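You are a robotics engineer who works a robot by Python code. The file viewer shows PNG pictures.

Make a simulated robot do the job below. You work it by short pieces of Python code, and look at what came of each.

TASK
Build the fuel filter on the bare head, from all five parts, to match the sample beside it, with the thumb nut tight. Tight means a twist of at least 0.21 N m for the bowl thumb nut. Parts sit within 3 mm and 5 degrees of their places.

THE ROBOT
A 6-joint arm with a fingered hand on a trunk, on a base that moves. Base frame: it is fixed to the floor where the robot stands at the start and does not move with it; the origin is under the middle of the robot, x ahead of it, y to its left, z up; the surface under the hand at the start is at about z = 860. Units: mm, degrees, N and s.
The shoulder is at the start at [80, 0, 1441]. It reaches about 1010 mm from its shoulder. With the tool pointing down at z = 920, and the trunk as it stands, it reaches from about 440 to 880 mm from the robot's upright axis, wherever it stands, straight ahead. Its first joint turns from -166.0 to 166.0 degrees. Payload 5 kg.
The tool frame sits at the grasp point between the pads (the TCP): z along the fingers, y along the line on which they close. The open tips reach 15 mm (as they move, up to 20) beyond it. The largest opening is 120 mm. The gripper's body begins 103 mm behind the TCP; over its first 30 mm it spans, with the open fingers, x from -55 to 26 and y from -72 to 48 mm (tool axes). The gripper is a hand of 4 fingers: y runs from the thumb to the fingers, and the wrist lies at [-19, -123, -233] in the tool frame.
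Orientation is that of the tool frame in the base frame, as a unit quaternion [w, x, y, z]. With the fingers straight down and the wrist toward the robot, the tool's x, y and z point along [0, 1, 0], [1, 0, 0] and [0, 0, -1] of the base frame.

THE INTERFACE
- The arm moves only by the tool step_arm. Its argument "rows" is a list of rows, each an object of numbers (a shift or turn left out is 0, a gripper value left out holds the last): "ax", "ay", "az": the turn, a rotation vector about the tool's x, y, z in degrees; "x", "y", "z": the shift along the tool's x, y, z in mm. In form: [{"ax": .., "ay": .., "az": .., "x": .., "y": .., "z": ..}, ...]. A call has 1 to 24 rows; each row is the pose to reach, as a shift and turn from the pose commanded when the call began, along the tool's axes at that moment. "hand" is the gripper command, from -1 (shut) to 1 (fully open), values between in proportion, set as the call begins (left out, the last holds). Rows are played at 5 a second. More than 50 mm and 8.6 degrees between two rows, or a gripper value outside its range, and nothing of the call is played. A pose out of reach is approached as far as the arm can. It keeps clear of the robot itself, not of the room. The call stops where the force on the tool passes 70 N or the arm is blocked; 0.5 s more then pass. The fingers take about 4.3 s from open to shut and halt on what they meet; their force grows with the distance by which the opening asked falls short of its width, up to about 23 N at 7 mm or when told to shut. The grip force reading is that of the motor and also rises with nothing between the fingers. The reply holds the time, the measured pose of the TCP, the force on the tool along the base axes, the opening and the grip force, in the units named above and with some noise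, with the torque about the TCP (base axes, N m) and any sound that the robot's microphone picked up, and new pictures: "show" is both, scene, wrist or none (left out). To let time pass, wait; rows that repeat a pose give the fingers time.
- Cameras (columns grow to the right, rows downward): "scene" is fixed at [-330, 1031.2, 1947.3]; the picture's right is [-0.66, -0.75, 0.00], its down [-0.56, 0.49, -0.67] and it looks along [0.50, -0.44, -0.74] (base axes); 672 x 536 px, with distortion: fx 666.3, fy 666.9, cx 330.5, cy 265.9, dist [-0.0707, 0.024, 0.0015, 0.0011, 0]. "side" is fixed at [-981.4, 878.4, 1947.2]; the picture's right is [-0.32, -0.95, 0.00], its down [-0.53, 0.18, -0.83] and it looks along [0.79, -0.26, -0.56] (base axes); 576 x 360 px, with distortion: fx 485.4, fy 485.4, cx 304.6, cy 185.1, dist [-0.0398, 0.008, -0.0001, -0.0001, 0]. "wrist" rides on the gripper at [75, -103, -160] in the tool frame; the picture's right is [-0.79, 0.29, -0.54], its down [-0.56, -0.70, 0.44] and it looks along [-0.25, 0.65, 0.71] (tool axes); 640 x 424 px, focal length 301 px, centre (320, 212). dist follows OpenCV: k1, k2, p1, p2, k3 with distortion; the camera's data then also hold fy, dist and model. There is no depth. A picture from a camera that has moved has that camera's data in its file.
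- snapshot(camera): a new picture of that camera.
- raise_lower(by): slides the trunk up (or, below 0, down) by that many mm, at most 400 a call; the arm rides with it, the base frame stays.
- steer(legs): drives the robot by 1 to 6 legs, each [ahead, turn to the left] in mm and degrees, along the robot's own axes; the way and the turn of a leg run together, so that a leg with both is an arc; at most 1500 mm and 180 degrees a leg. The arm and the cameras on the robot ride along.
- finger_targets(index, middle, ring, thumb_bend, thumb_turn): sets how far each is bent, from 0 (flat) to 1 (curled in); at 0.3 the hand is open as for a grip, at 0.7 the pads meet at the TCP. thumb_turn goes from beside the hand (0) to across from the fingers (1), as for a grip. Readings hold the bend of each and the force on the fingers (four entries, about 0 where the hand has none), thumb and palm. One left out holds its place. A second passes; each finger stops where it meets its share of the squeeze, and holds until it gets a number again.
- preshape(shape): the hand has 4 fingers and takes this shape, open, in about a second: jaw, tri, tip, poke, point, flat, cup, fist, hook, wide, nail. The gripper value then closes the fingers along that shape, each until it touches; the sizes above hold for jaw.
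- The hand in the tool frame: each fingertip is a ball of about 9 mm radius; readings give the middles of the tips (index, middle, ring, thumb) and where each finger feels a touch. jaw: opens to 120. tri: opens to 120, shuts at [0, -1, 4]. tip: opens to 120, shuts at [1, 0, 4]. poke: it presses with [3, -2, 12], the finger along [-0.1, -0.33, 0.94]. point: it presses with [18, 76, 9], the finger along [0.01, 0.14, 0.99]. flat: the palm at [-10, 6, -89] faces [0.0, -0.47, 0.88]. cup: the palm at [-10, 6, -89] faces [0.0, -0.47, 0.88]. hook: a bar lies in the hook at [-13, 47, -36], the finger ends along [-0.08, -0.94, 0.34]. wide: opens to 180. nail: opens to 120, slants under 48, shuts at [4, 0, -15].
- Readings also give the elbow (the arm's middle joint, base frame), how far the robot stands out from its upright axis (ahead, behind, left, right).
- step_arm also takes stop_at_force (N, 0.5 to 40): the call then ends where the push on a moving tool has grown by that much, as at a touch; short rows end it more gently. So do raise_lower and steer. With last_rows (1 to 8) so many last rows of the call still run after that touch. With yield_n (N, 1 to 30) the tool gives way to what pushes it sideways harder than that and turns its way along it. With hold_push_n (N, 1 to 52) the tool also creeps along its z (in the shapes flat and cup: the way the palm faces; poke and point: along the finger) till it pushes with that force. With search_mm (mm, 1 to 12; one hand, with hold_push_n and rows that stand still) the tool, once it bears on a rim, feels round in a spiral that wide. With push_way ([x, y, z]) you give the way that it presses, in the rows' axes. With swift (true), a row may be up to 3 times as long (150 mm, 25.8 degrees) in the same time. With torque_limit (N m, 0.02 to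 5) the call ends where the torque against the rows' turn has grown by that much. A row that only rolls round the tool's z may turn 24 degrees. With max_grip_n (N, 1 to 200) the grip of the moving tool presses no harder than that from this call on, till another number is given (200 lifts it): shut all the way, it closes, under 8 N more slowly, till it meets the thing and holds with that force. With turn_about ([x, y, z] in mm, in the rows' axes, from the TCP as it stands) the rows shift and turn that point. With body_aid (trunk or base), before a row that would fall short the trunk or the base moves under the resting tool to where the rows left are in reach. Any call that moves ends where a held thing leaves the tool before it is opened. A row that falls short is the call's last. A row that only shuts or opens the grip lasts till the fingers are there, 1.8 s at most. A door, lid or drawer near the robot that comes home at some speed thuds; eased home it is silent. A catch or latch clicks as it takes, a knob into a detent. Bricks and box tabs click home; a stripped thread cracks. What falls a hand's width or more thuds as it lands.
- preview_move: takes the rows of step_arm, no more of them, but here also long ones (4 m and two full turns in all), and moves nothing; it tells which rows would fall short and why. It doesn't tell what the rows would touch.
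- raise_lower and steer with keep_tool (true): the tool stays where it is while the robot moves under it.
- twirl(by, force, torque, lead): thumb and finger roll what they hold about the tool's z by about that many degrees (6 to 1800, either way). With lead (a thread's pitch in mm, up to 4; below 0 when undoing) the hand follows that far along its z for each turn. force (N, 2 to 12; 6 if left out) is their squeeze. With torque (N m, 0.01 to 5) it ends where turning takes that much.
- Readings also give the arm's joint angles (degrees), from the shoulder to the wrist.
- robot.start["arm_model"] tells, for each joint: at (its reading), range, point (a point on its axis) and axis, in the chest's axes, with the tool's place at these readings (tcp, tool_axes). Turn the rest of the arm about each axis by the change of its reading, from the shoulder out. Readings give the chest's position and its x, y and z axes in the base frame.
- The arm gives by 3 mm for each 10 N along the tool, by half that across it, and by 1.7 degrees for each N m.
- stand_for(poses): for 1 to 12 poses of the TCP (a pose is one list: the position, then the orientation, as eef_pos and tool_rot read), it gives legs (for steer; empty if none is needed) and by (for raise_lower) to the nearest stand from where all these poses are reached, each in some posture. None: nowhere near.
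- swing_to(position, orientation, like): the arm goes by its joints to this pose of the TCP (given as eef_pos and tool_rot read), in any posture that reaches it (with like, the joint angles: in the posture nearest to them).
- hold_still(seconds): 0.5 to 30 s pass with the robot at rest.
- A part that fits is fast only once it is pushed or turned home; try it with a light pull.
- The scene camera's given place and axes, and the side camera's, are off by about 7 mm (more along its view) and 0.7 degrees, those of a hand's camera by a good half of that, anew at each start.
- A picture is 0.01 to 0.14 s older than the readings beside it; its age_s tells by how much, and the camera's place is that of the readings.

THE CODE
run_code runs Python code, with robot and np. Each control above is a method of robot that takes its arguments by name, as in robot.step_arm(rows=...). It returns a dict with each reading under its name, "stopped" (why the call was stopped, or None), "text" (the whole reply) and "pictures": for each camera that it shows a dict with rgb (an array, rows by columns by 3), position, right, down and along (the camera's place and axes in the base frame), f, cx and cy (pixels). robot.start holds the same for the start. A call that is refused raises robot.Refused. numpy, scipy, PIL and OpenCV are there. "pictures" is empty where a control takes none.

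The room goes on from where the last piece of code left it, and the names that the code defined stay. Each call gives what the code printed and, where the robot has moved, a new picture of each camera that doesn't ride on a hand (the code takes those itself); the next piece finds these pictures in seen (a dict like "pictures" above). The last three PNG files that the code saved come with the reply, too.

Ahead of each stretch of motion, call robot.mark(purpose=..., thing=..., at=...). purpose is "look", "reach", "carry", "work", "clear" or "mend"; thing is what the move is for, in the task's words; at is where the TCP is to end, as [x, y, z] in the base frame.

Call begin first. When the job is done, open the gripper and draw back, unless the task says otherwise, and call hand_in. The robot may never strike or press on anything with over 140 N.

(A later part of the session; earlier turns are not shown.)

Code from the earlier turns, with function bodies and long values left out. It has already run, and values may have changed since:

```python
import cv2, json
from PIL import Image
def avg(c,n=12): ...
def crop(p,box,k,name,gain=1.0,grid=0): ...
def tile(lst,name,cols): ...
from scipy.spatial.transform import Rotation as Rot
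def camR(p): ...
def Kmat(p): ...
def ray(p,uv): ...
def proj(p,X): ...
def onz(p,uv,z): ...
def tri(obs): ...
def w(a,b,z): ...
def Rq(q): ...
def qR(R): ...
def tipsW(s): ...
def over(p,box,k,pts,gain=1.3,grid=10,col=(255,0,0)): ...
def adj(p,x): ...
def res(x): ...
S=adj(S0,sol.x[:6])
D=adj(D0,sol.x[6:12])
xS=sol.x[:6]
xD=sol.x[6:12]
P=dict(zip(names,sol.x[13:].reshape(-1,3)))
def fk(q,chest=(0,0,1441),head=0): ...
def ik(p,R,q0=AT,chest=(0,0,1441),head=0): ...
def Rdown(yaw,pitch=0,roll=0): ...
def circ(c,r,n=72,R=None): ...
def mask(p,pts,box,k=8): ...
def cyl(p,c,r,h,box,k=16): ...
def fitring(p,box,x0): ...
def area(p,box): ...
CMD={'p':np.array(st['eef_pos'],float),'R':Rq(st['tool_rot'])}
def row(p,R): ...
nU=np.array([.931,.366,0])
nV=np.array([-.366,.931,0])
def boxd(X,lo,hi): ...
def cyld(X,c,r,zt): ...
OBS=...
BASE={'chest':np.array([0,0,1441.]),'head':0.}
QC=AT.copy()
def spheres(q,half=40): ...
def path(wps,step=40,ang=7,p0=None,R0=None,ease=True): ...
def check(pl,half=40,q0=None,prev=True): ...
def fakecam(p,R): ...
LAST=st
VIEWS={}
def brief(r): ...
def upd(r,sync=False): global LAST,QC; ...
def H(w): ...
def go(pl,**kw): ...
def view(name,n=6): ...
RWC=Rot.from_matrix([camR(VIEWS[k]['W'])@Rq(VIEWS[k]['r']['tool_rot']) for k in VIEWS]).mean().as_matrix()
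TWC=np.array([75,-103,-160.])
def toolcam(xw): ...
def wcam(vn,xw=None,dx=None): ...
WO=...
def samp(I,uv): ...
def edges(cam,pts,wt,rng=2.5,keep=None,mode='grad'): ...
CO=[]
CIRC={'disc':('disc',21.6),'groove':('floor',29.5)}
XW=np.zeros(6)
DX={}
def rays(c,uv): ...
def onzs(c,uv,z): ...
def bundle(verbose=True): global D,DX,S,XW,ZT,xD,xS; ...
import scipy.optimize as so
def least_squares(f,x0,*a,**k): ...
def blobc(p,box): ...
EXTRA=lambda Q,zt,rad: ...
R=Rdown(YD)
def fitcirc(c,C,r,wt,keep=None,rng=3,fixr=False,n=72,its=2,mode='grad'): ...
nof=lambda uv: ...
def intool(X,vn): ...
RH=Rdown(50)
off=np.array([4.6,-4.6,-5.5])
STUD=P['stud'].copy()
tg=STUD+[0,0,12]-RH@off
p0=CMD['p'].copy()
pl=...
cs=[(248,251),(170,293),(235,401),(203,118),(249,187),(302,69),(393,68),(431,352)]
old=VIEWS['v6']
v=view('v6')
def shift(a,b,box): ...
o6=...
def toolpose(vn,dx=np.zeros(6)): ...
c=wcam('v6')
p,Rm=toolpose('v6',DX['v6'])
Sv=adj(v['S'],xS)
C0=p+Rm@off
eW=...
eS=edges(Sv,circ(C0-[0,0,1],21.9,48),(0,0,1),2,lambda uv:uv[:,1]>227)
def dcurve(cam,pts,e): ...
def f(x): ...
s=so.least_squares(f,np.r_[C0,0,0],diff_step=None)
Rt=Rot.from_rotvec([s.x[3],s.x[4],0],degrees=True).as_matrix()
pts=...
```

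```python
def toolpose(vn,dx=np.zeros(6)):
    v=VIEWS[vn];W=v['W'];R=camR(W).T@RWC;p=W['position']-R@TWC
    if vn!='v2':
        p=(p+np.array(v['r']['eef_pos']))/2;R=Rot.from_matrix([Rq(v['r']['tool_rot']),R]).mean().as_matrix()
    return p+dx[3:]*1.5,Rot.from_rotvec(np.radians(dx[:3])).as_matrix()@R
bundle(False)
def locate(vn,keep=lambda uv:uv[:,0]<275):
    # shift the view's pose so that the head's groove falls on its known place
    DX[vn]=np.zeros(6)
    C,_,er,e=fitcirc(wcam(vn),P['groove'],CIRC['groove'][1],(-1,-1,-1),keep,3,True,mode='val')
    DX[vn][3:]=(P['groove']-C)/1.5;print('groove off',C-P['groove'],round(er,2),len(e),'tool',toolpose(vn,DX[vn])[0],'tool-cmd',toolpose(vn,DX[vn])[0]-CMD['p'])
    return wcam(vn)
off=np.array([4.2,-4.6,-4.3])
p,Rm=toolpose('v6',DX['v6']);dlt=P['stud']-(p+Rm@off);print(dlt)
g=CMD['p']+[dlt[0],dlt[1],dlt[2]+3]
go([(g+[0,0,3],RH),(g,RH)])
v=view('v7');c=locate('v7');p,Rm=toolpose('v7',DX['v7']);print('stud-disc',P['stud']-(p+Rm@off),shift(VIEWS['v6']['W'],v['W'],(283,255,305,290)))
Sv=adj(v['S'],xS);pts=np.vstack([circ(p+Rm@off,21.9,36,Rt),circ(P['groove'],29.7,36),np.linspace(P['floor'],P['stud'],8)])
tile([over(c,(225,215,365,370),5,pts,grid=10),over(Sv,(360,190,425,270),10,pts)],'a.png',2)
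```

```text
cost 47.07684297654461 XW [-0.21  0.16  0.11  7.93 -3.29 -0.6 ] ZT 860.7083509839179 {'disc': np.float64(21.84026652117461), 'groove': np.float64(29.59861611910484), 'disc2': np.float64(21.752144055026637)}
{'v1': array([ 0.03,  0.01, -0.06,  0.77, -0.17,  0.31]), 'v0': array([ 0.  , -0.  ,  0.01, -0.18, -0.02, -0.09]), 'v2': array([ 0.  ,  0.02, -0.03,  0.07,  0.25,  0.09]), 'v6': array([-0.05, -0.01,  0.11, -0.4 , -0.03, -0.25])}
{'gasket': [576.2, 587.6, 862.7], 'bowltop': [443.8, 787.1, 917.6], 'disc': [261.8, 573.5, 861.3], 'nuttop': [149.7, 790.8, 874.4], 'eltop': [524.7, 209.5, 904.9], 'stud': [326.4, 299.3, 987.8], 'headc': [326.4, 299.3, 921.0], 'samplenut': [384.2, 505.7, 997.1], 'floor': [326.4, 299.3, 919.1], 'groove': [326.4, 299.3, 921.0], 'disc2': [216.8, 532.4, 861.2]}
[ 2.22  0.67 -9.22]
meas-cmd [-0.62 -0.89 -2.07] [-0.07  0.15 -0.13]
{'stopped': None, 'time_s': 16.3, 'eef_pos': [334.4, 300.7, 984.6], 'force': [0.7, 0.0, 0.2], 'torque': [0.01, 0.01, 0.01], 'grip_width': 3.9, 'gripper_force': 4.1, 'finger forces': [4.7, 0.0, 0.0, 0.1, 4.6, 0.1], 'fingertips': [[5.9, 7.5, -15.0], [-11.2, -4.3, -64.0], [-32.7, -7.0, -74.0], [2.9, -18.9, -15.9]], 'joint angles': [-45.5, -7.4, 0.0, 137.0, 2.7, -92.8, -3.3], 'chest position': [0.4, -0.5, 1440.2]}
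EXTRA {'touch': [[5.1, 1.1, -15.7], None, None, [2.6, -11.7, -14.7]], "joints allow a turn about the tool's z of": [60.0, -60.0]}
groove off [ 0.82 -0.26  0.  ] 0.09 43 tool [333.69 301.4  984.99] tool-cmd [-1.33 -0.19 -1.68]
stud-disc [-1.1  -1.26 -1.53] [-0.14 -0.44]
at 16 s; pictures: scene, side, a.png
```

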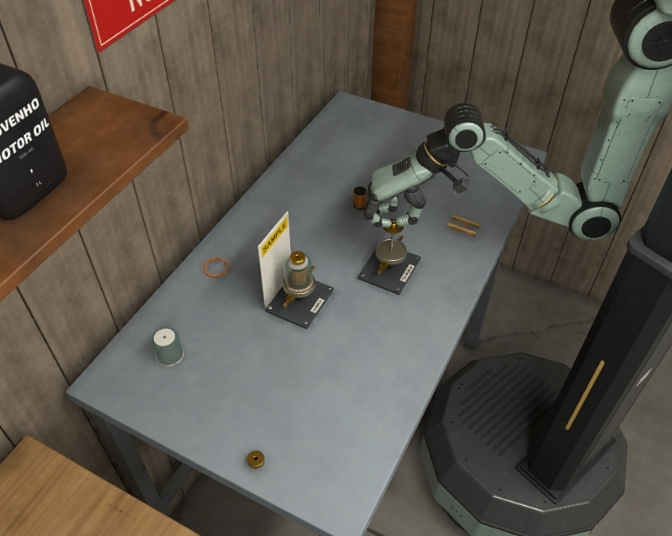

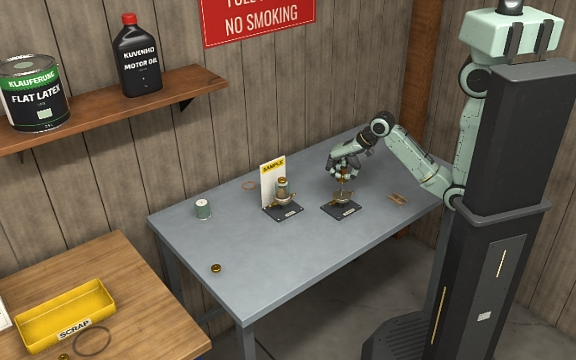

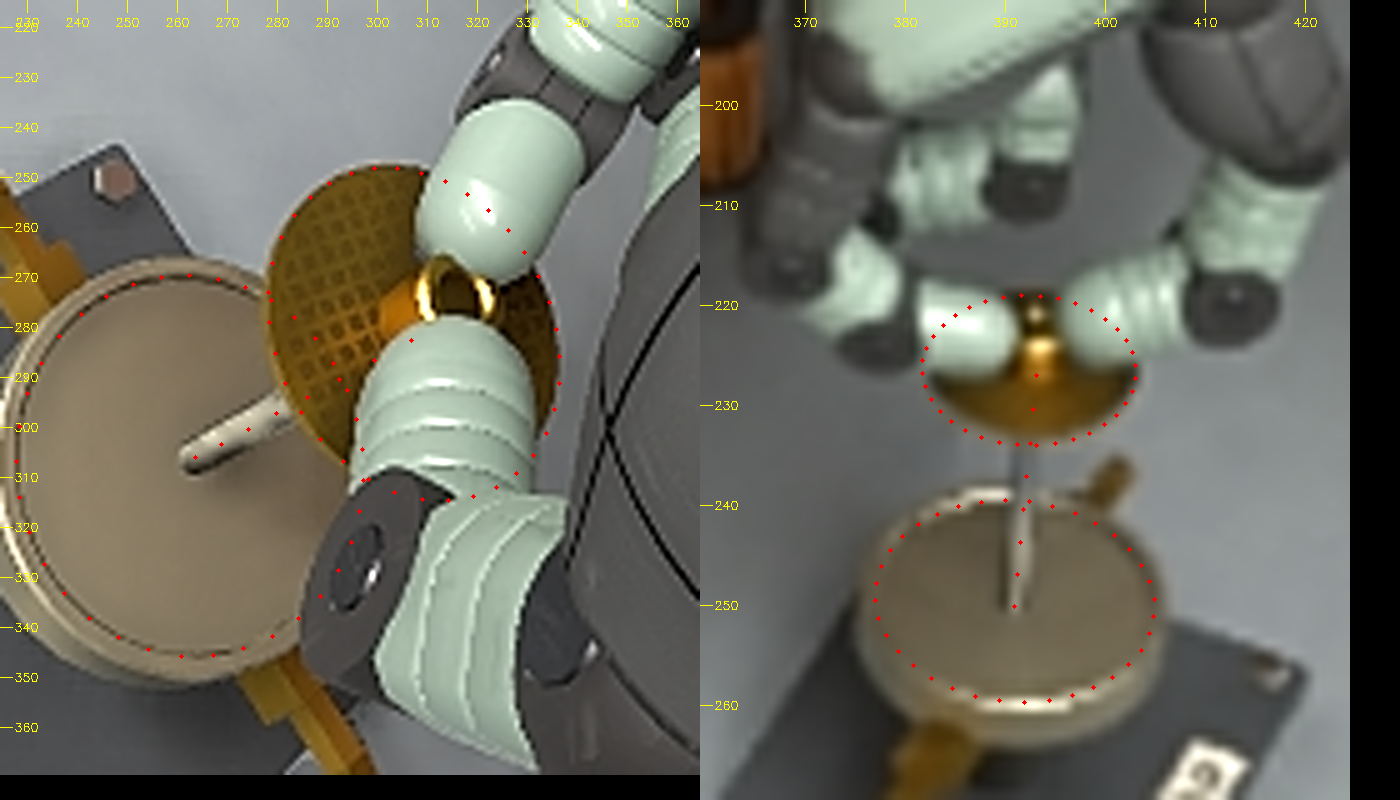

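```python
g=CMD['p']+[-.9,-.9,0]
r=go([(g+[0,0,-z],RH) for z in (.5,2,4,6,9,12,16)],stop_at_force=2.5)
v=view('v8');c=locate('v8');p,Rm=toolpose('v8',DX['v8']);print('stud-disc',P['stud']-(p+Rm@off))
Sv=adj(v['S'],xS);pts=np.vstack([circ(p+Rm@off,21.9,36,Rt),circ(P['groove'],29.7,36),np.linspace(P['floor'],P['stud'],8)])
tile([over(c,(225,215,365,370),5,pts,grid=10),over(Sv,(360,190,425,270),10,pts)],'a.png',2)
```

```text
meas-cmd [-0.02 -0.59 -0.07] [-0.07  0.15 -0.13]
{'stopped': None, 'time_s': 18.2, 'eef_pos': [334.1, 300.1, 970.6], 'force': [0.1, -0.2, 0.1], 'torque': [-0.02, 0.03, 0.0], 'grip_width': 4.3, 'gripper_force': 3.7, 'finger forces': [4.5, 0.0, 0.0, 0.1, 4.5, 0.0], 'fingertips': [[5.9, 7.5, -15.0], [-11.2, -4.3, -64.0], [-32.7, -7.0, -74.0], [2.9, -18.9, -15.9]], 'joint angles': [-45.4, -8.8, 0.0, 135.4, 2.7, -89.9, -3.5], 'chest position': [0.5, -0.6, 1440.2]}
EXTRA {'touch': [[5.2, 1.3, -14.1], None, None, [2.5, -11.3, -14.5]], "joints allow a turn about the tool's z of": [60.0, -60.0]}
groove off [1.49 0.66 0.  ] 0.09 37 tool [332.78 299.97 970.93] tool-cmd [-1.34 -0.71  0.26]
stud-disc [-0.19  0.17 12.53]
at 18 s; pictures: scene, side, a.png
```

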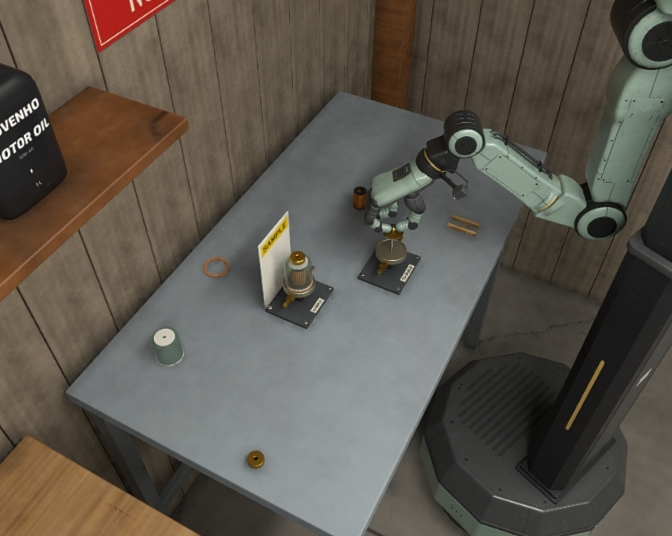

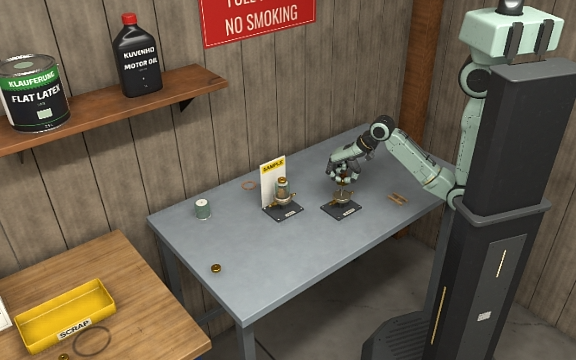

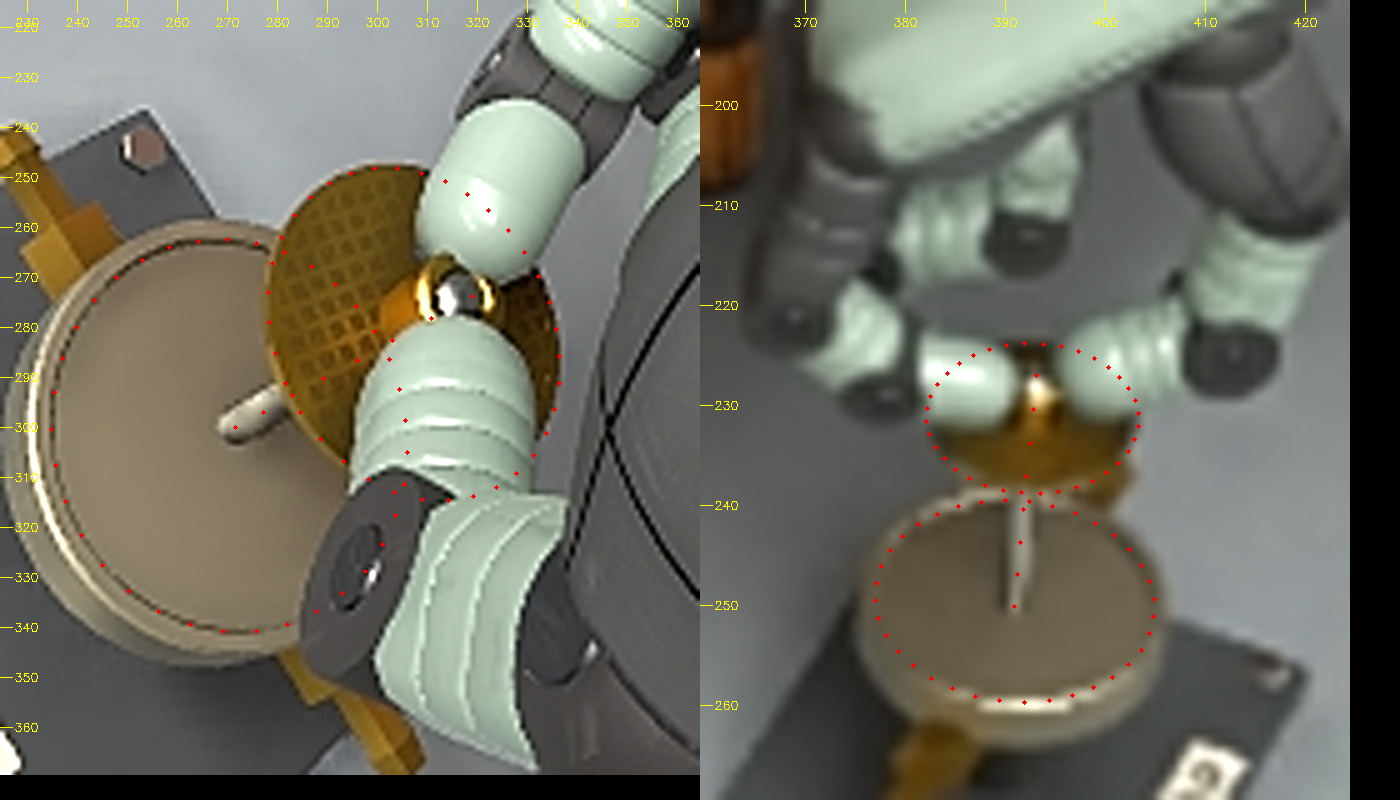

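```python
g=CMD['p'].copy()
r=go([(g+[0,0,-z],RH) for z in (5,10,15,20,25,30,35,40,45,49,52,54,55.5,57)],stop_at_force=2.5)
v=view('v9');c=wcam('v9');p,Rm=toolpose('v9');print(p+Rm@off)
Sv=adj(v['S'],xS);pts=np.vstack([circ(P['floor']+[0,0,1],21.9,36),circ(P['groove'],29.7,36),np.linspace(P['floor'],P['stud'],8)])
tile([over(c,(245,195,420,350),5,pts,grid=10),over(Sv,(360,205,425,280),10,pts)],'a.png',2)
```

```text
meas-cmd [-0.72 -0.49  2.43] [-0.07  0.15 -0.13]
{'stopped': "stopped in row 14: the force on the tool changed by as much as was asked; the commanded pose now lies on the row's line, as far along as the tool got", 'time_s': 21.6, 'eef_pos': [333.4, 300.2, 916.1], 'force': [0.2, -0.1, 1.2], 'torque': [0.02, 0.04, -0.01], 'grip_width': 4.2, 'gripper_force': 5.5, 'finger forces': [5.2, 0.0, 0.0, 0.0, 4.9, 0.1], 'fingertips': [[6.0, 7.4, -14.4], [-10.2, -3.3, -65.5], [-33.0, -7.0, -75.2], [2.9, -18.9, -15.9]], 'joint angles': [-45.5, -12.5, 0.0, 128.6, 2.8, -79.2, -4.0], 'chest position': [0.4, -0.6, 1440.1]}
EXTRA {'touch': [[5.7, 0.9, -12.3], None, None, [2.9, -11.6, -14.5]], "joints allow a turn about the tool's z of": [80.0, -80.0], 'stopped in row 14': "the force on the tool changed by as much as was asked; the commanded pose now lies on the row's line, as far along as the tool got"}
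[327.56 299.44 920.74]
at 22 s; pictures: scene, side, a.png
```

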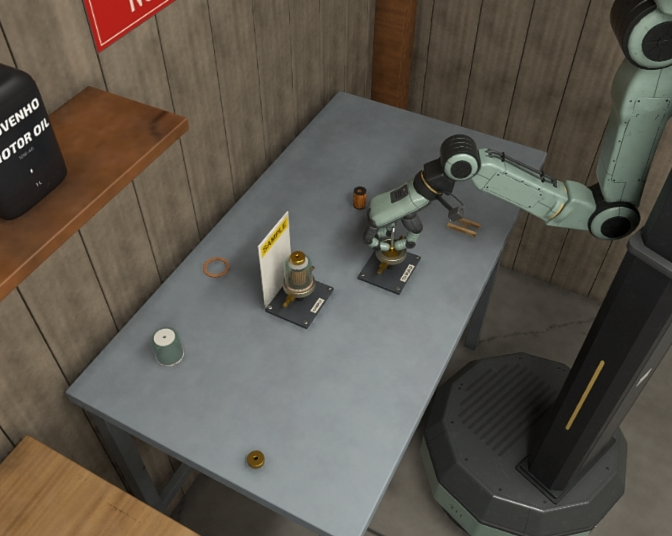

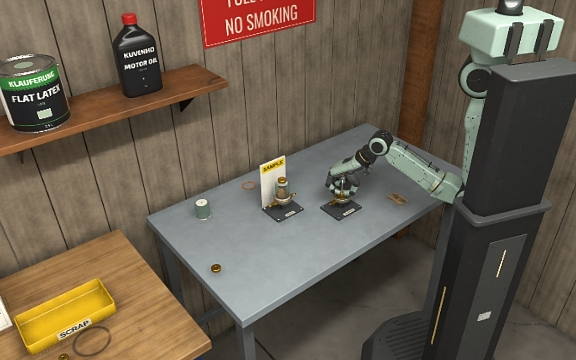

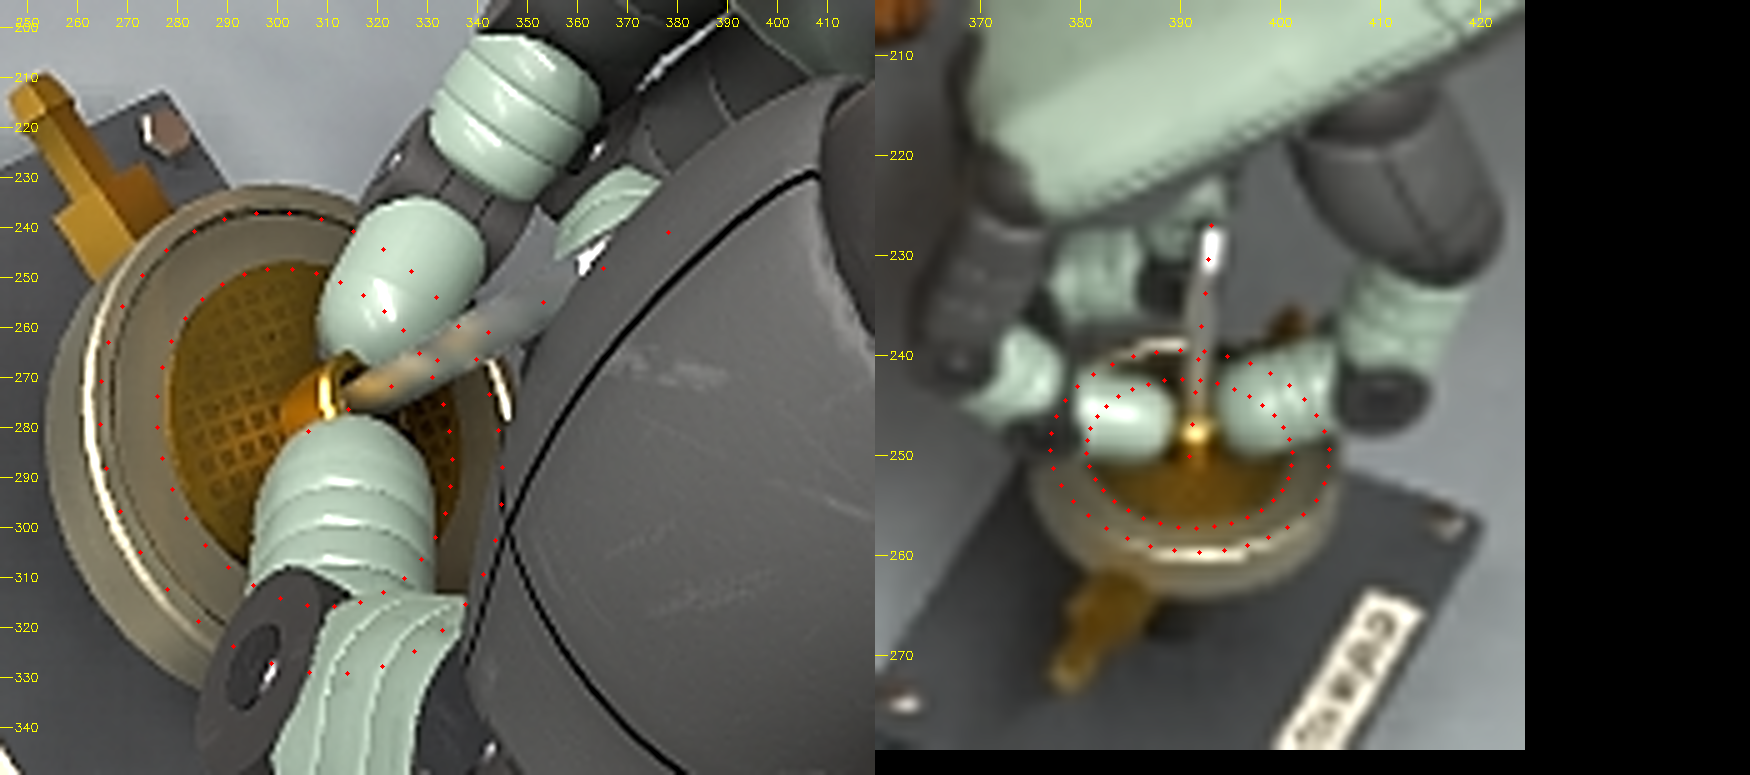

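```python
CMD['p'][2]=916.0
print([(P[k]@nU,P[k]@nV,P[k][2]) for k in ('card1','card2','gasket','bowltop','shelf','sign','tabBL')])
OBS['card']=lambda X:boxd(X,(590,273,860),(595,386,1053));OBS['sample']=lambda X:cyld(X,P['samplenut'][:2],34,998);OBS['stud']=lambda X:cyld(X,P['stud'][:2],3,988)
OBS['wall']=lambda X:838-X@nU
G=P['gasket'].copy()
for y in (20,30,40,50,55,60,65):
    q,e=ik(np.array([G[0],G[1],864]),Rdown(y),QC);L=spheres(q);X=np.array([l[1] for l in L]);d=OBS['card'](X)-[l[2] for l in L]
    print(y,q,round(e,1),{n:round(min(d[i] for i in range(len(L)) if L[i][0]==n)) for n in ('hand','cam','fore')})
pl=path([((334,301,960),RH),((345,305,1010),RH),((470,365,1015),Rdown(50)),((565,510,975),Rdown(54)),((G[0],G[1],915),Rdown(55)),((G[0],G[1],890),Rdown(55))]);check(pl[4:],half=45)
for vn in ('v1','v6'):
    cc=wcam(vn);uv=proj(cc,G)[0].astype(int);crop_=over(cc,(uv[0]-25,uv[1]-25,uv[0]+25,uv[1]+25),14,np.vstack([circ(G+[0,0,1],29.3,36),circ(G+[0,0,1],22.2,36)]));Image.fromarray(crop_).save(vn+'.png')
crop(VIEWS['v4']['S'],(300,215,450,375),7,'c.png',1.3,10);
```

```text
[(np.float64(593.8246571550449), np.float64(385.0900559581), np.float64(1050.0372544376123)), (np.float64(592.7727297654926), np.float64(275.2310724087122), np.float64(1050.5967295920732)), (np.float64(751.5499102803898), np.float64(336.1758198563167), np.float64(862.720962509816)), (np.float64(701.2573205391716), np.float64(570.3617079787025), np.float64(917.5581995812453)), (np.float64(653.9501016880582), np.float64(447.0374924265848), np.float64(1356.0883847185746)), (np.float64(846.4140131048425), np.float64(404.2903210363068), np.float64(1408.5531550093574)), (np.float64(823.6991438607097), np.float64(735.457118102852), np.float64(860.4425572467002))]
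20 [-53.7   47.63   0.    32.15 -25.59 -50.63  44.94] 0.0 {'hand': 30, 'cam': 40, 'fore': 0}
30 [-51.89  45.18   0.    36.99 -17.42 -48.56  29.52] 0.0 {'hand': 34, 'cam': 22, 'fore': -1}
40 [-49.98  44.36   0.    38.59  -8.24 -46.67  13.68] 0.0 {'hand': 40, 'cam': 13, 'fore': 1}
50 [-48.06  44.94   0.    37.46   1.64 -45.44  -2.69] 0.0 {'hand': 49, 'cam': 8, 'fore': 11}
55 [-47.13  45.79   0.    35.8    6.69 -45.06 -11.03] 0.0 {'hand': 54, 'cam': 7, 'fore': 18}
60 [-46.23  47.08   0.    33.25  11.74 -44.74 -19.47] 0.0 {'hand': 60, 'cam': 7, 'fore': 26}
65 [-45.38  48.98   0.    29.44  16.82 -44.32 -28.1 ] 0.0 {'hand': 66, 'cam': 8, 'fore': 35}
rows 12 ikerr 0.0 qmin [-47.08   4.66   0.    43.59   5.55 -97.58 -10.58] qmax [-38.38  44.15   0.   129.58   7.3  -51.16  -6.78]
{'card': (7, 'cam', [576.0, 588.0, 890.0]), 'wall': (0, 'hand', [576.0, 588.0, 902.0]), 'sample': (49, 'cam', [576.0, 588.0, 890.0]), 'stud': (41, 'hand', [404.0, 329.0, 1014.0])}
every row is in reach
at 22 s; pictures: scene, side, v1.png, v6.png, c.png
```

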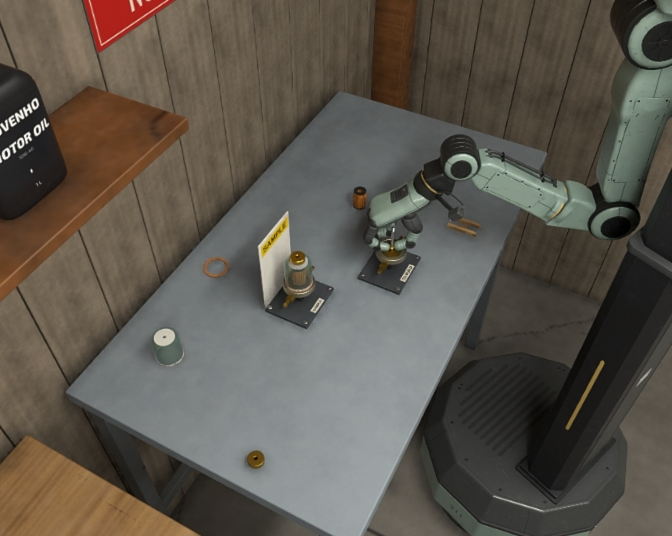

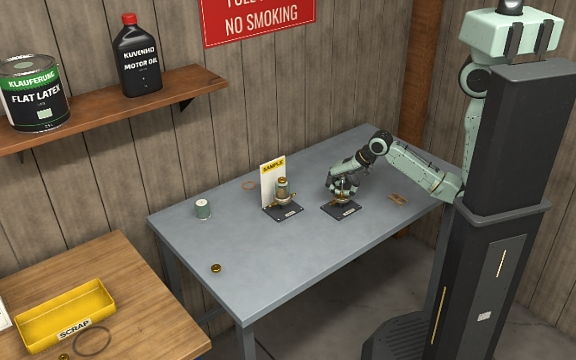

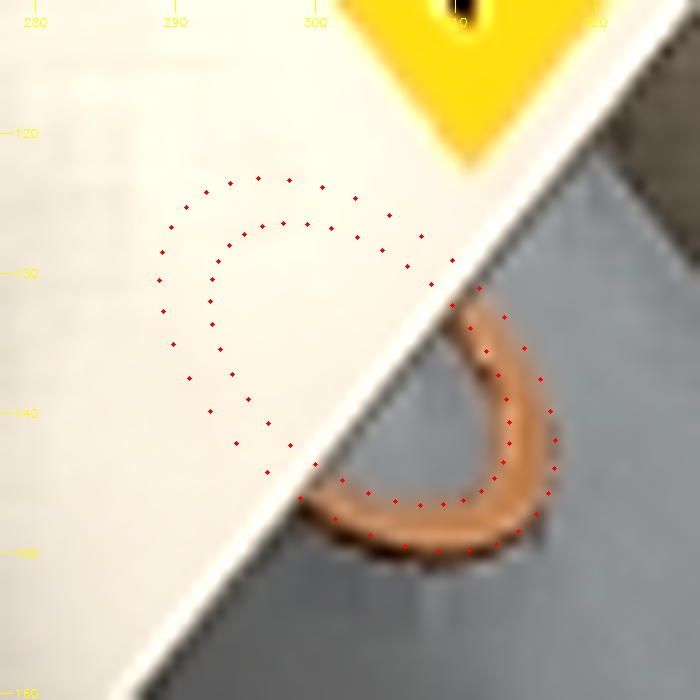

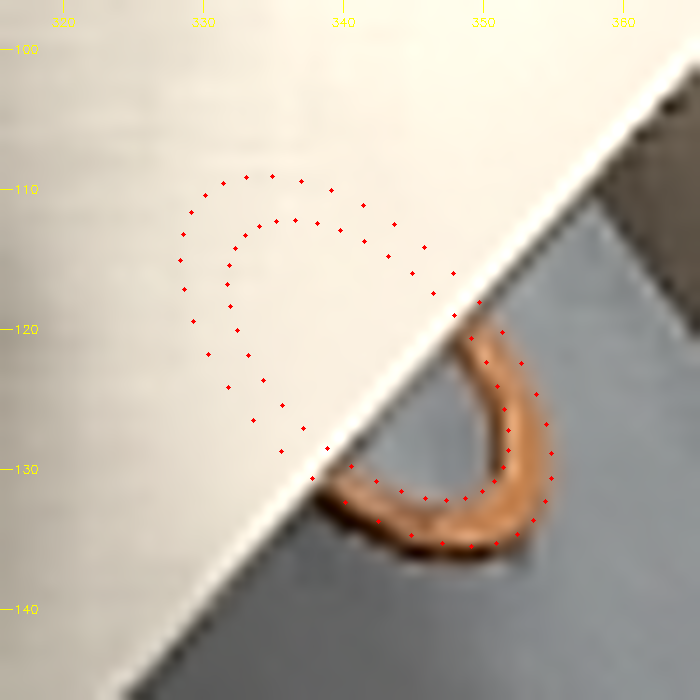

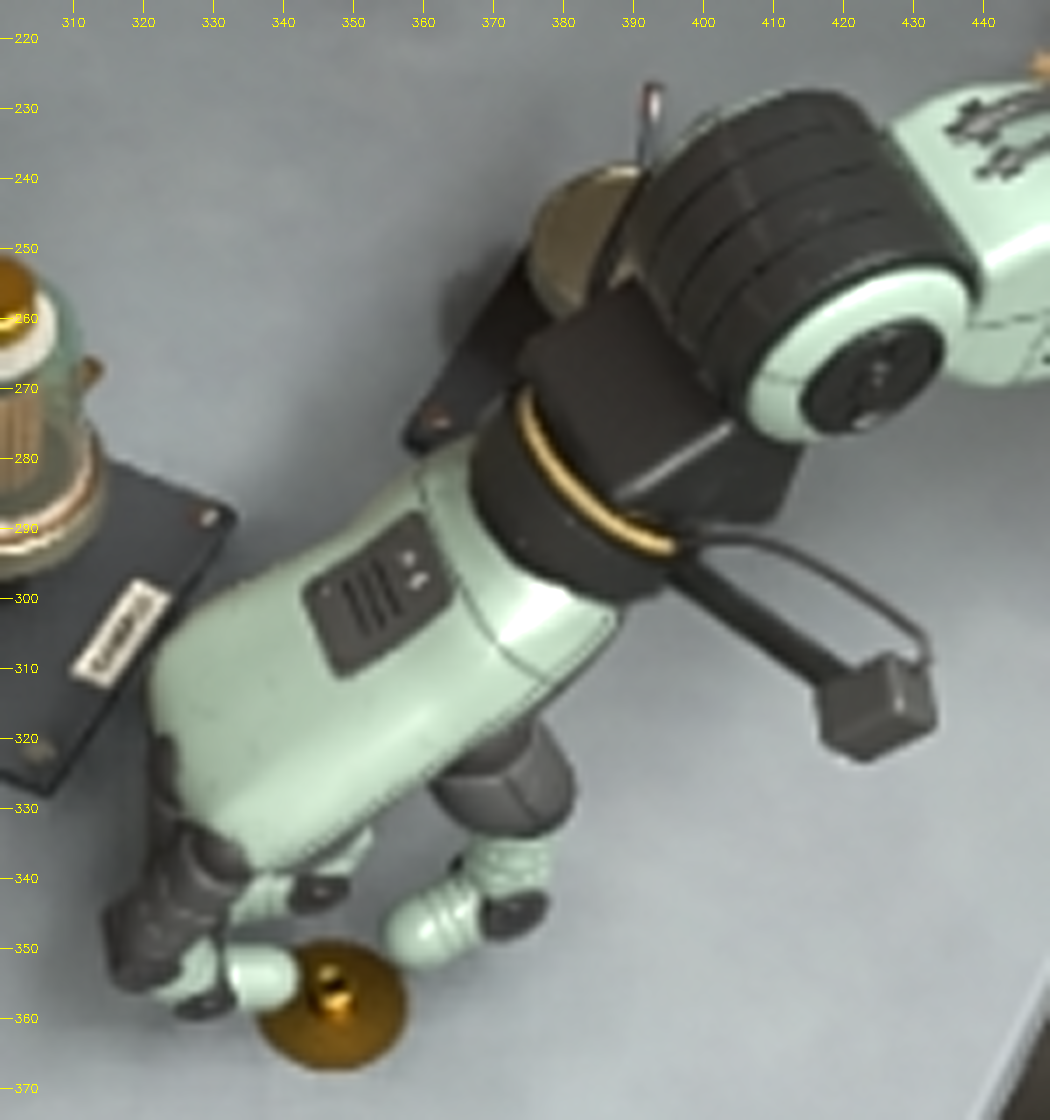

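```python
obs=[]
for vn,cam,uv in [('v4','S',(425,315.3)),('v0','S',(296,33.3)),('v0','D',(304.3,61.3))]:
    cc=dict(S if cam=='S' else D);p,Rm=toolpose(vn);Rc=camR(cc)@Rm;cc['right'],cc['down'],cc['along']=Rc;cc['position']=(cc['position']-p)@Rm;obs.append((cc,uv))
CB,e=tri(obs);print(CB,e,toolcam(XW)['position'])
corn=np.array([[a,b,c_] for a in(-10,10) for b in(-10,10) for c_ in(-10,10)])@RWC+CB
def spheres(q,half=40):
    p,R,J=fk(q,BASE['chest'],BASE['head']);L=[]
    for c,r in [((0,-half,-3),10),((0,-half-18,-25),12),((0,-60,-85),20),((2,half,-3),10),((2,half+15,-20),11),((-14,38,-45),12),((-38,38,-50),12),((6,60,-45),12),((0,25,-105),25),((-35,25,-105),25),((-15,-35,-140),42),((-19,-81,-177),40)]: L.append(('hand',p+R@np.array(c),r))
    for k in corn: L.append(('cam',p+R@k,1))
    L.append(('cam',p+R@np.array([35,-100,-175]),7))
    for t in np.linspace(0,1,7): L.append(('fore',J[5]*(1-t)+J[4]*t,48));L.append(('upper',J[3]*(1-t)+J[1]*t,62))
    return L
for y,pi in [(30,0),(40,0),(50,0),(55,0),(60,0),(65,0),(70,0),(50,3),(50,-3),(55,-3),(55,3)]:
    Rr=Rdown(y,pi);q,e=ik(np.array([G[0],G[1],864]),Rr,QC);L=spheres(q,45);X=np.array([l[1] for l in L]);d=OBS['card'](X)-[l[2] for l in L]
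    print(y,pi,q,round(e,1),{n:round(min(d[i] for i in range(len(L)) if L[i][0]==n)) for n in ('hand','cam','fore')},'wall',(OBS['wall'](X)-[l[2] for l in L]).min())
```

```text
[  76.28 -113.78 -176.04] [array([-0.06, -0.28]), array([-0.36,  1.12]), array([ 0.17, -0.45])] [  70.72  -98.79 -166.17]
30 0 [-51.89  45.18   0.    36.99 -17.42 -48.56  29.52] 0.0 {'hand': 39, 'cam': 18, 'fore': 1} wall 16.446204077663197
40 0 [-49.98  44.36   0.    38.59  -8.24 -46.67  13.68] 0.0 {'hand': 45, 'cam': 6, 'fore': 3} wall 19.651142879093186
50 0 [-48.06  44.94   0.    37.46   1.64 -45.44  -2.69] 0.0 {'hand': 54, 'cam': 2, 'fore': 13} wall 23.154763976830054
55 0 [-47.13  45.79   0.    35.8    6.69 -45.06 -11.03] 0.0 {'hand': 59, 'cam': 2, 'fore': 20} wall 21.668626769911157
60 0 [-46.23  47.08   0.    33.25  11.74 -44.74 -19.47] 0.0 {'hand': 65, 'cam': 3, 'fore': 28} wall 20.48856175248352
65 0 [-45.38  48.98   0.    29.44  16.82 -44.32 -28.1 ] 0.0 {'hand': 71, 'cam': 5, 'fore': 37} wall 19.623549931872844
70 0 [-44.57  51.99   0.    23.28  22.17 -43.23 -37.33] 0.0 {'hand': 77, 'cam': 8, 'fore': 47} wall 19.08017457034248
50 3 [-48.1   48.74   0.    30.99   1.49 -45.77  -2.61] 0.0 {'hand': 62, 'cam': 10, 'fore': 22} wall 18.360146418191107
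50 -3 [-48.03  41.9    0.    42.15   1.82 -44.09  -2.82] 0.0 {'hand': 46, 'cam': -1, 'fore': 7} wall 25.15695269534706
55 -3 [-46.98  42.66   0.    40.71   7.43 -43.9  -11.53] 0.0 {'hand': 52, 'cam': -1, 'fore': 15} wall 24.4019494153074
55 3 [-47.28  49.83   0.    28.8    6.1  -45.04 -10.73] 0.0 {'hand': 67, 'cam': 9, 'fore': 28} wall 17.12045743760575
at 22 s; pictures: none, as the robot has not moved
```

```python
RG=Rdown(57,1,6)
q,e=ik(np.array([G[0],G[1],864]),RG,QC);L=spheres(q,45);X=np.array([l[1] for l in L]);d=OBS['card'](X)-[l[2] for l in L]
print(q,round(e,1),{n:round(min(d[i] for i in range(len(L)) if L[i][0]==n)) for n in ('hand','cam','fore')},'wall',(OBS['wall'](X)-[l[2] for l in L]).min())
assert d.min()>10
p0=CMD['p'].copy()
robot.mark(purpose='clear',thing='brass screen disc',at=[p0[0],p0[1],1000])
r=go([(p0+[0,0,.5],RH),(p0+[0,0,1],RH),(p0+[-.5,-.6,2],RH),(p0+[-1,-1.3,4],RH)],hand=H(26),max_grip_n=200)
if max(r['finger forces'])<.6 and r['grip_width']>18:
    robot.mark(purpose='reach',thing='ring gasket',at=[G[0],G[1],865])
    pl=path([((332,298,950),RH),((333,299,995),RH),((360,312,1022),RH),((470,365,1015),Rdown(51,0,3)),((560,505,975),Rdown(55,1,6)),((G[0]-1,G[1]-2,915),RG),((G[0],G[1],888),RG)]);check(pl[4:],half=45)
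    go(pl,hand=H(69))
    v=view('g1');c=wcam('g1');pts=np.vstack([tipsW(LAST),circ(G+[0,0,1],29.3,36),circ(G+[0,0,1],22.2,36)])
    tile([over(c,(225,200,365,360),6,pts,grid=10),over(adj(v['S'],xS),(170,130,330,300),5,pts[:4])],'a.png',2)
    tile([over(adj(v['S'],xS),(360,215,425,280),10,P['stud']),crop(v['D'],(220,105,310,200),8,None)],'b.png',2)
```

```text
[-44.74  49.99   0.    27.17  17.43 -43.85 -19.32] 0.0 {'hand': 75, 'cam': 15, 'fore': 43} wall 13.414470727923003
meas-cmd [-0.02 -0.19  0.3 ] [-0.07  0.15 -0.13]
{'stopped': None, 'time_s': 23.9, 'eef_pos': [333.1, 299.2, 920.3], 'force': [-0.2, 0.4, 0.6], 'torque': [0.01, 0.0, 0.02], 'grip_width': 27.7, 'gripper_force': 0.0, 'finger forces': [0.0, 0.0, 0.0, 0.1, 0.1, 0.0], 'fingertips': [[3.4, 23.0, -14.9], [-10.9, -3.8, -56.0], [-32.7, -7.5, -65.7], [3.3, -22.7, -16.1]], 'joint angles': [-45.5, -12.7, 0.0, 129.4, 2.7, -79.9, -3.9], 'chest position': [0.5, -0.6, 1440.2]}
EXTRA {"joints allow a turn about the tool's z of": [70.0, -80.0]}
rows 12 ikerr 0.0 qmin [-44.7    5.96   0.    37.02   7.57 -98.68 -16.5 ] qmax [-36.47  47.24   0.   129.14  15.52 -50.64  -6.74]
{'card': (24, 'cam', [576.0, 588.0, 888.0]), 'wall': (13, 'hand', [576.0, 587.0, 900.0]), 'stud': (51, 'hand', [408.0, 332.0, 1020.0])}
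every row is in reach
meas-cmd [ 1.86 -1.23 -0.8 ] [-0.23 -0.13 -0.21]
{'stopped': None, 'time_s': 27.5, 'eef_pos': [578.1, 586.4, 887.2], 'force': [-0.7, 0.5, -0.1], 'torque': [0.03, -0.04, 0.02], 'grip_width': 69.4, 'gripper_force': 0.1, 'finger forces': [0.0, 0.1, 0.1, 0.0, 0.0, 0.0], 'fingertips': [[0.2, 43.5, 1.8], [-10.9, -3.8, -56.0], [-33.2, -7.7, -65.2], [-2.2, -44.6, 1.5]], 'joint angles': [-44.7, 47.3, 0.0, 36.9, 15.3, -50.6, -16.3], 'chest position': [0.7, -0.2, 1440.2]}
EXTRA {"joints allow a turn about the tool's z of": [50.0, -10.0]}
at 28 s; pictures: scene, side, a.png, b.png
```

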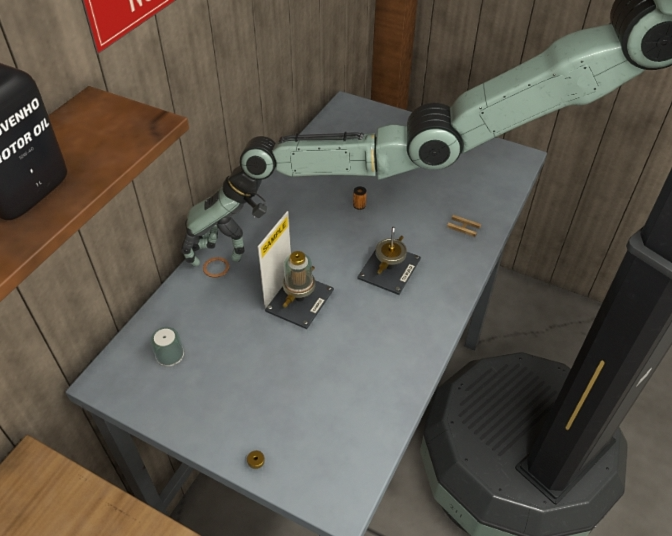

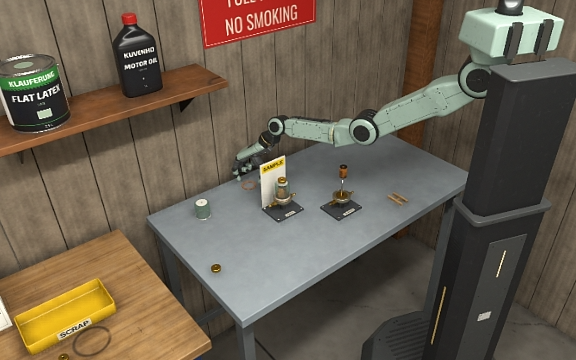

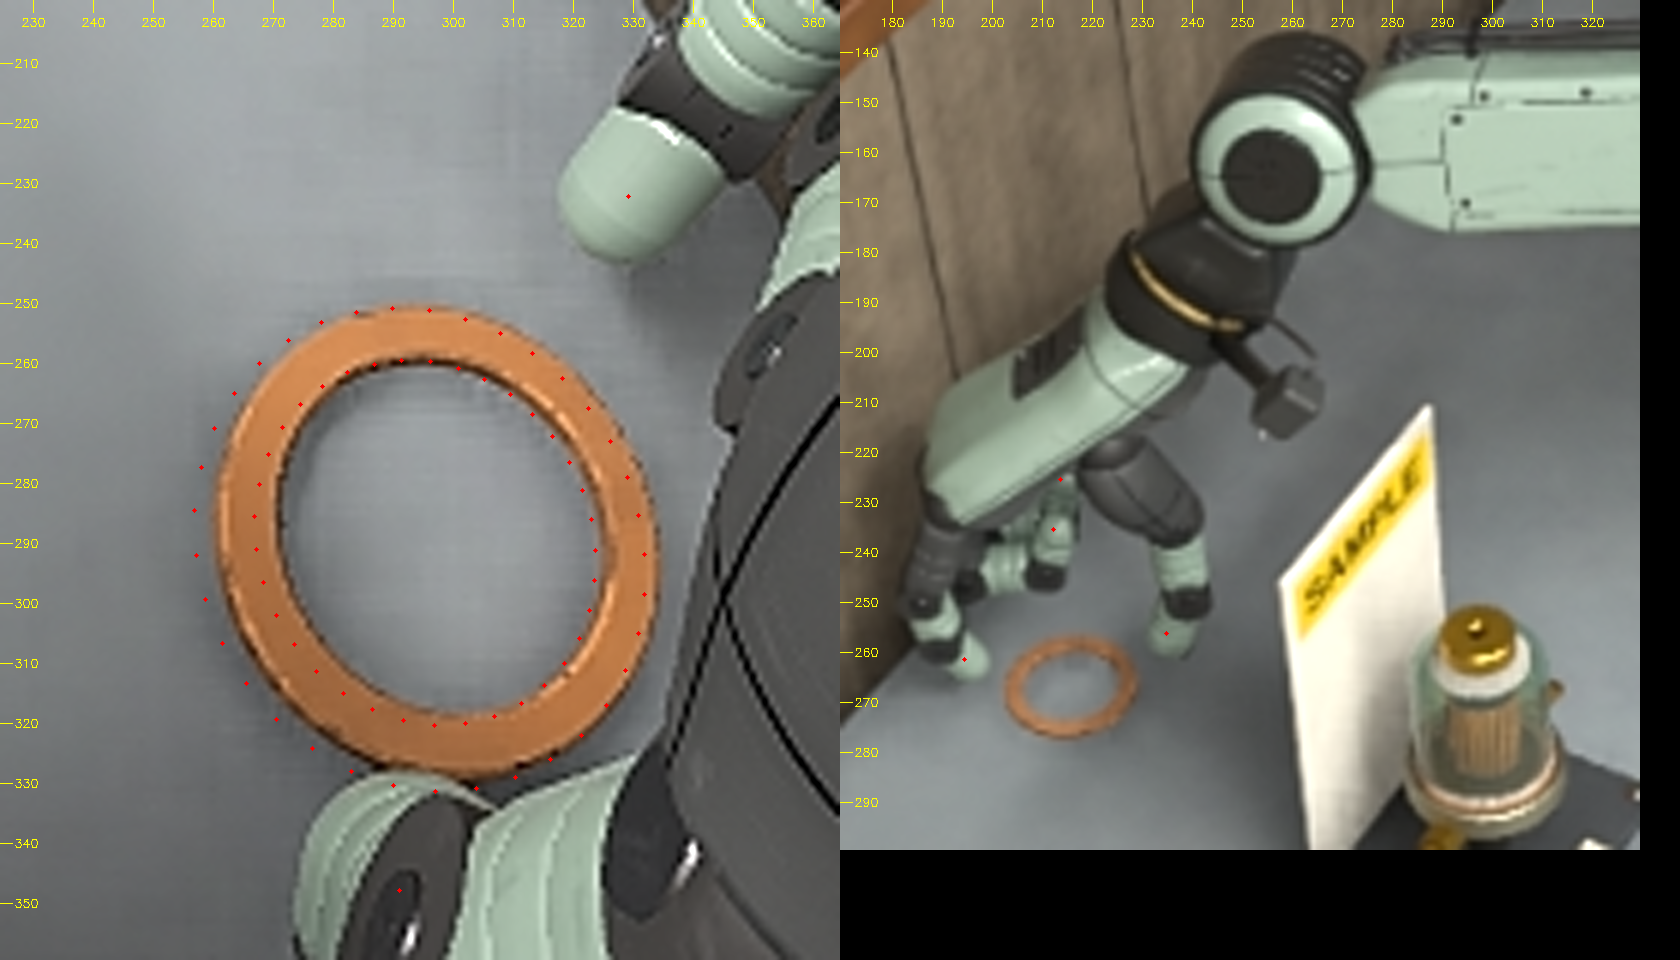

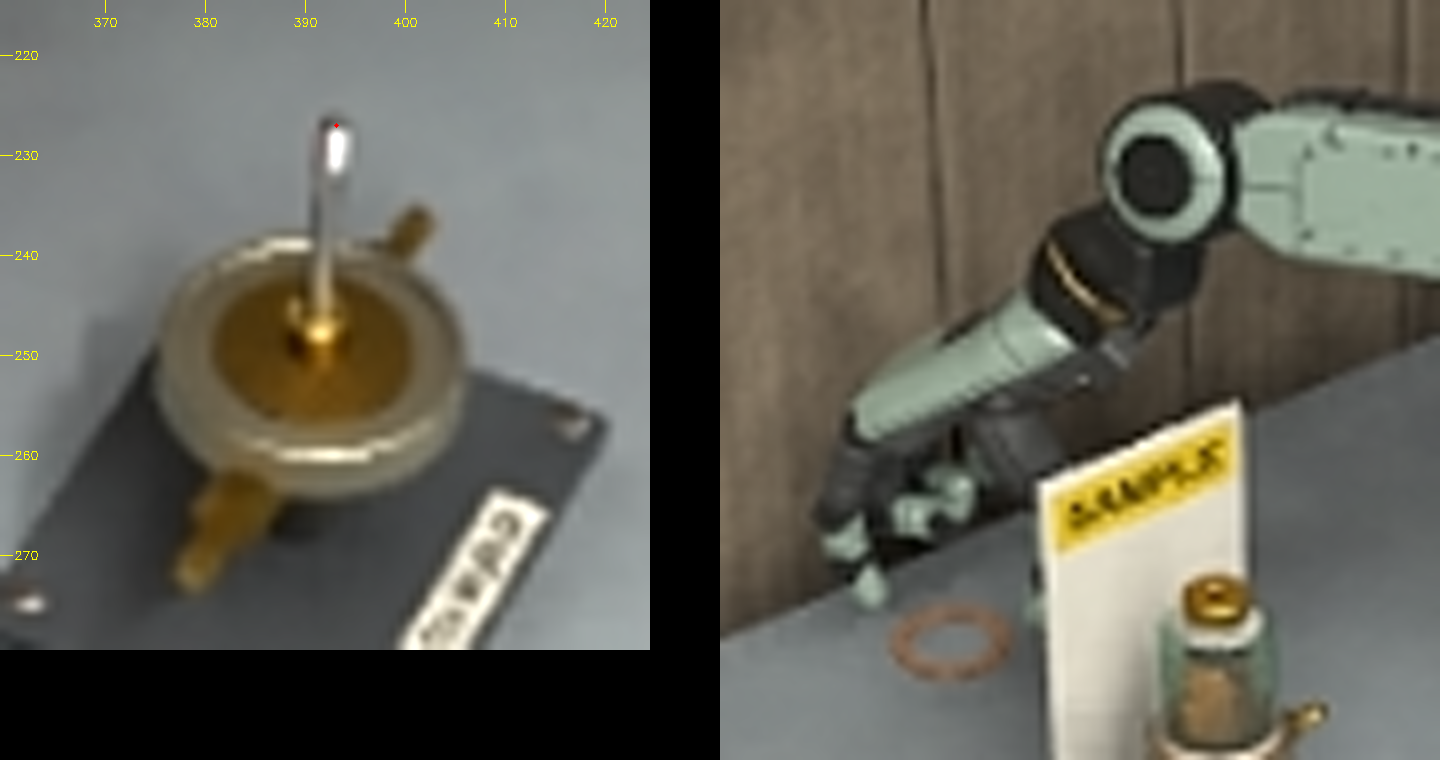

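```python
v=view('g1');c=wcam('g1')
C0=onz(c,(297,289),862.5)
Co,ro,er,eo=fitcirc(c,C0,29,(0,0,1),None,3);print(Co,ro,er)
Ci,ri,er,ei=fitcirc(c,C0,21.6,(0,0,-1),None,3);print(Ci,ri,er)
def ringres(x,c,eo,ei,z0):
    cx,cy,ro,ri,h=x
    do=[np.linalg.norm(onzs(c,eo,z)[:,:2]-[cx,cy],axis=1) for z in (z0,z0+h)];di=[np.linalg.norm(onzs(c,ei,z)[:,:2]-[cx,cy],axis=1) for z in (z0,z0+h)]
    return np.r_[np.minimum(*do)-ro,np.maximum(*di)-ri]
s=so.least_squares(ringres,[Co[0],Co[1],ro,ri,2.5],args=(c,eo,ei,860.5),loss='cauchy',f_scale=.3);print(s.x,np.std(s.fun))
G=np.array([s.x[0],s.x[1],860.5]);print(intool(G,'g1'),tipsW(LAST))
pts=np.vstack([circ(G+[0,0,s.x[4]],s.x[2],36),circ(G+[0,0,s.x[4]],s.x[3],36)])
tile([over(c,(250,240,345,340),11,pts,grid=10)],'a.png',1)
```

```text
[579.29 588.39 862.5 ] 29.60378185581321 0.12502110678634182
[578.96 588.2  862.5 ] 21.247750662596054 0.11151766998508883
[579.55 588.46  29.23  21.81   2.32] 0.37358682999453985
[-3.31  2.73 26.58] [[601.52 623.01 884.58]
 [590.4  575.11 941.88]
 [607.71 559.33 948.87]
 [555.43 547.91 886.36]]
at 28 s; pictures: a.png
```

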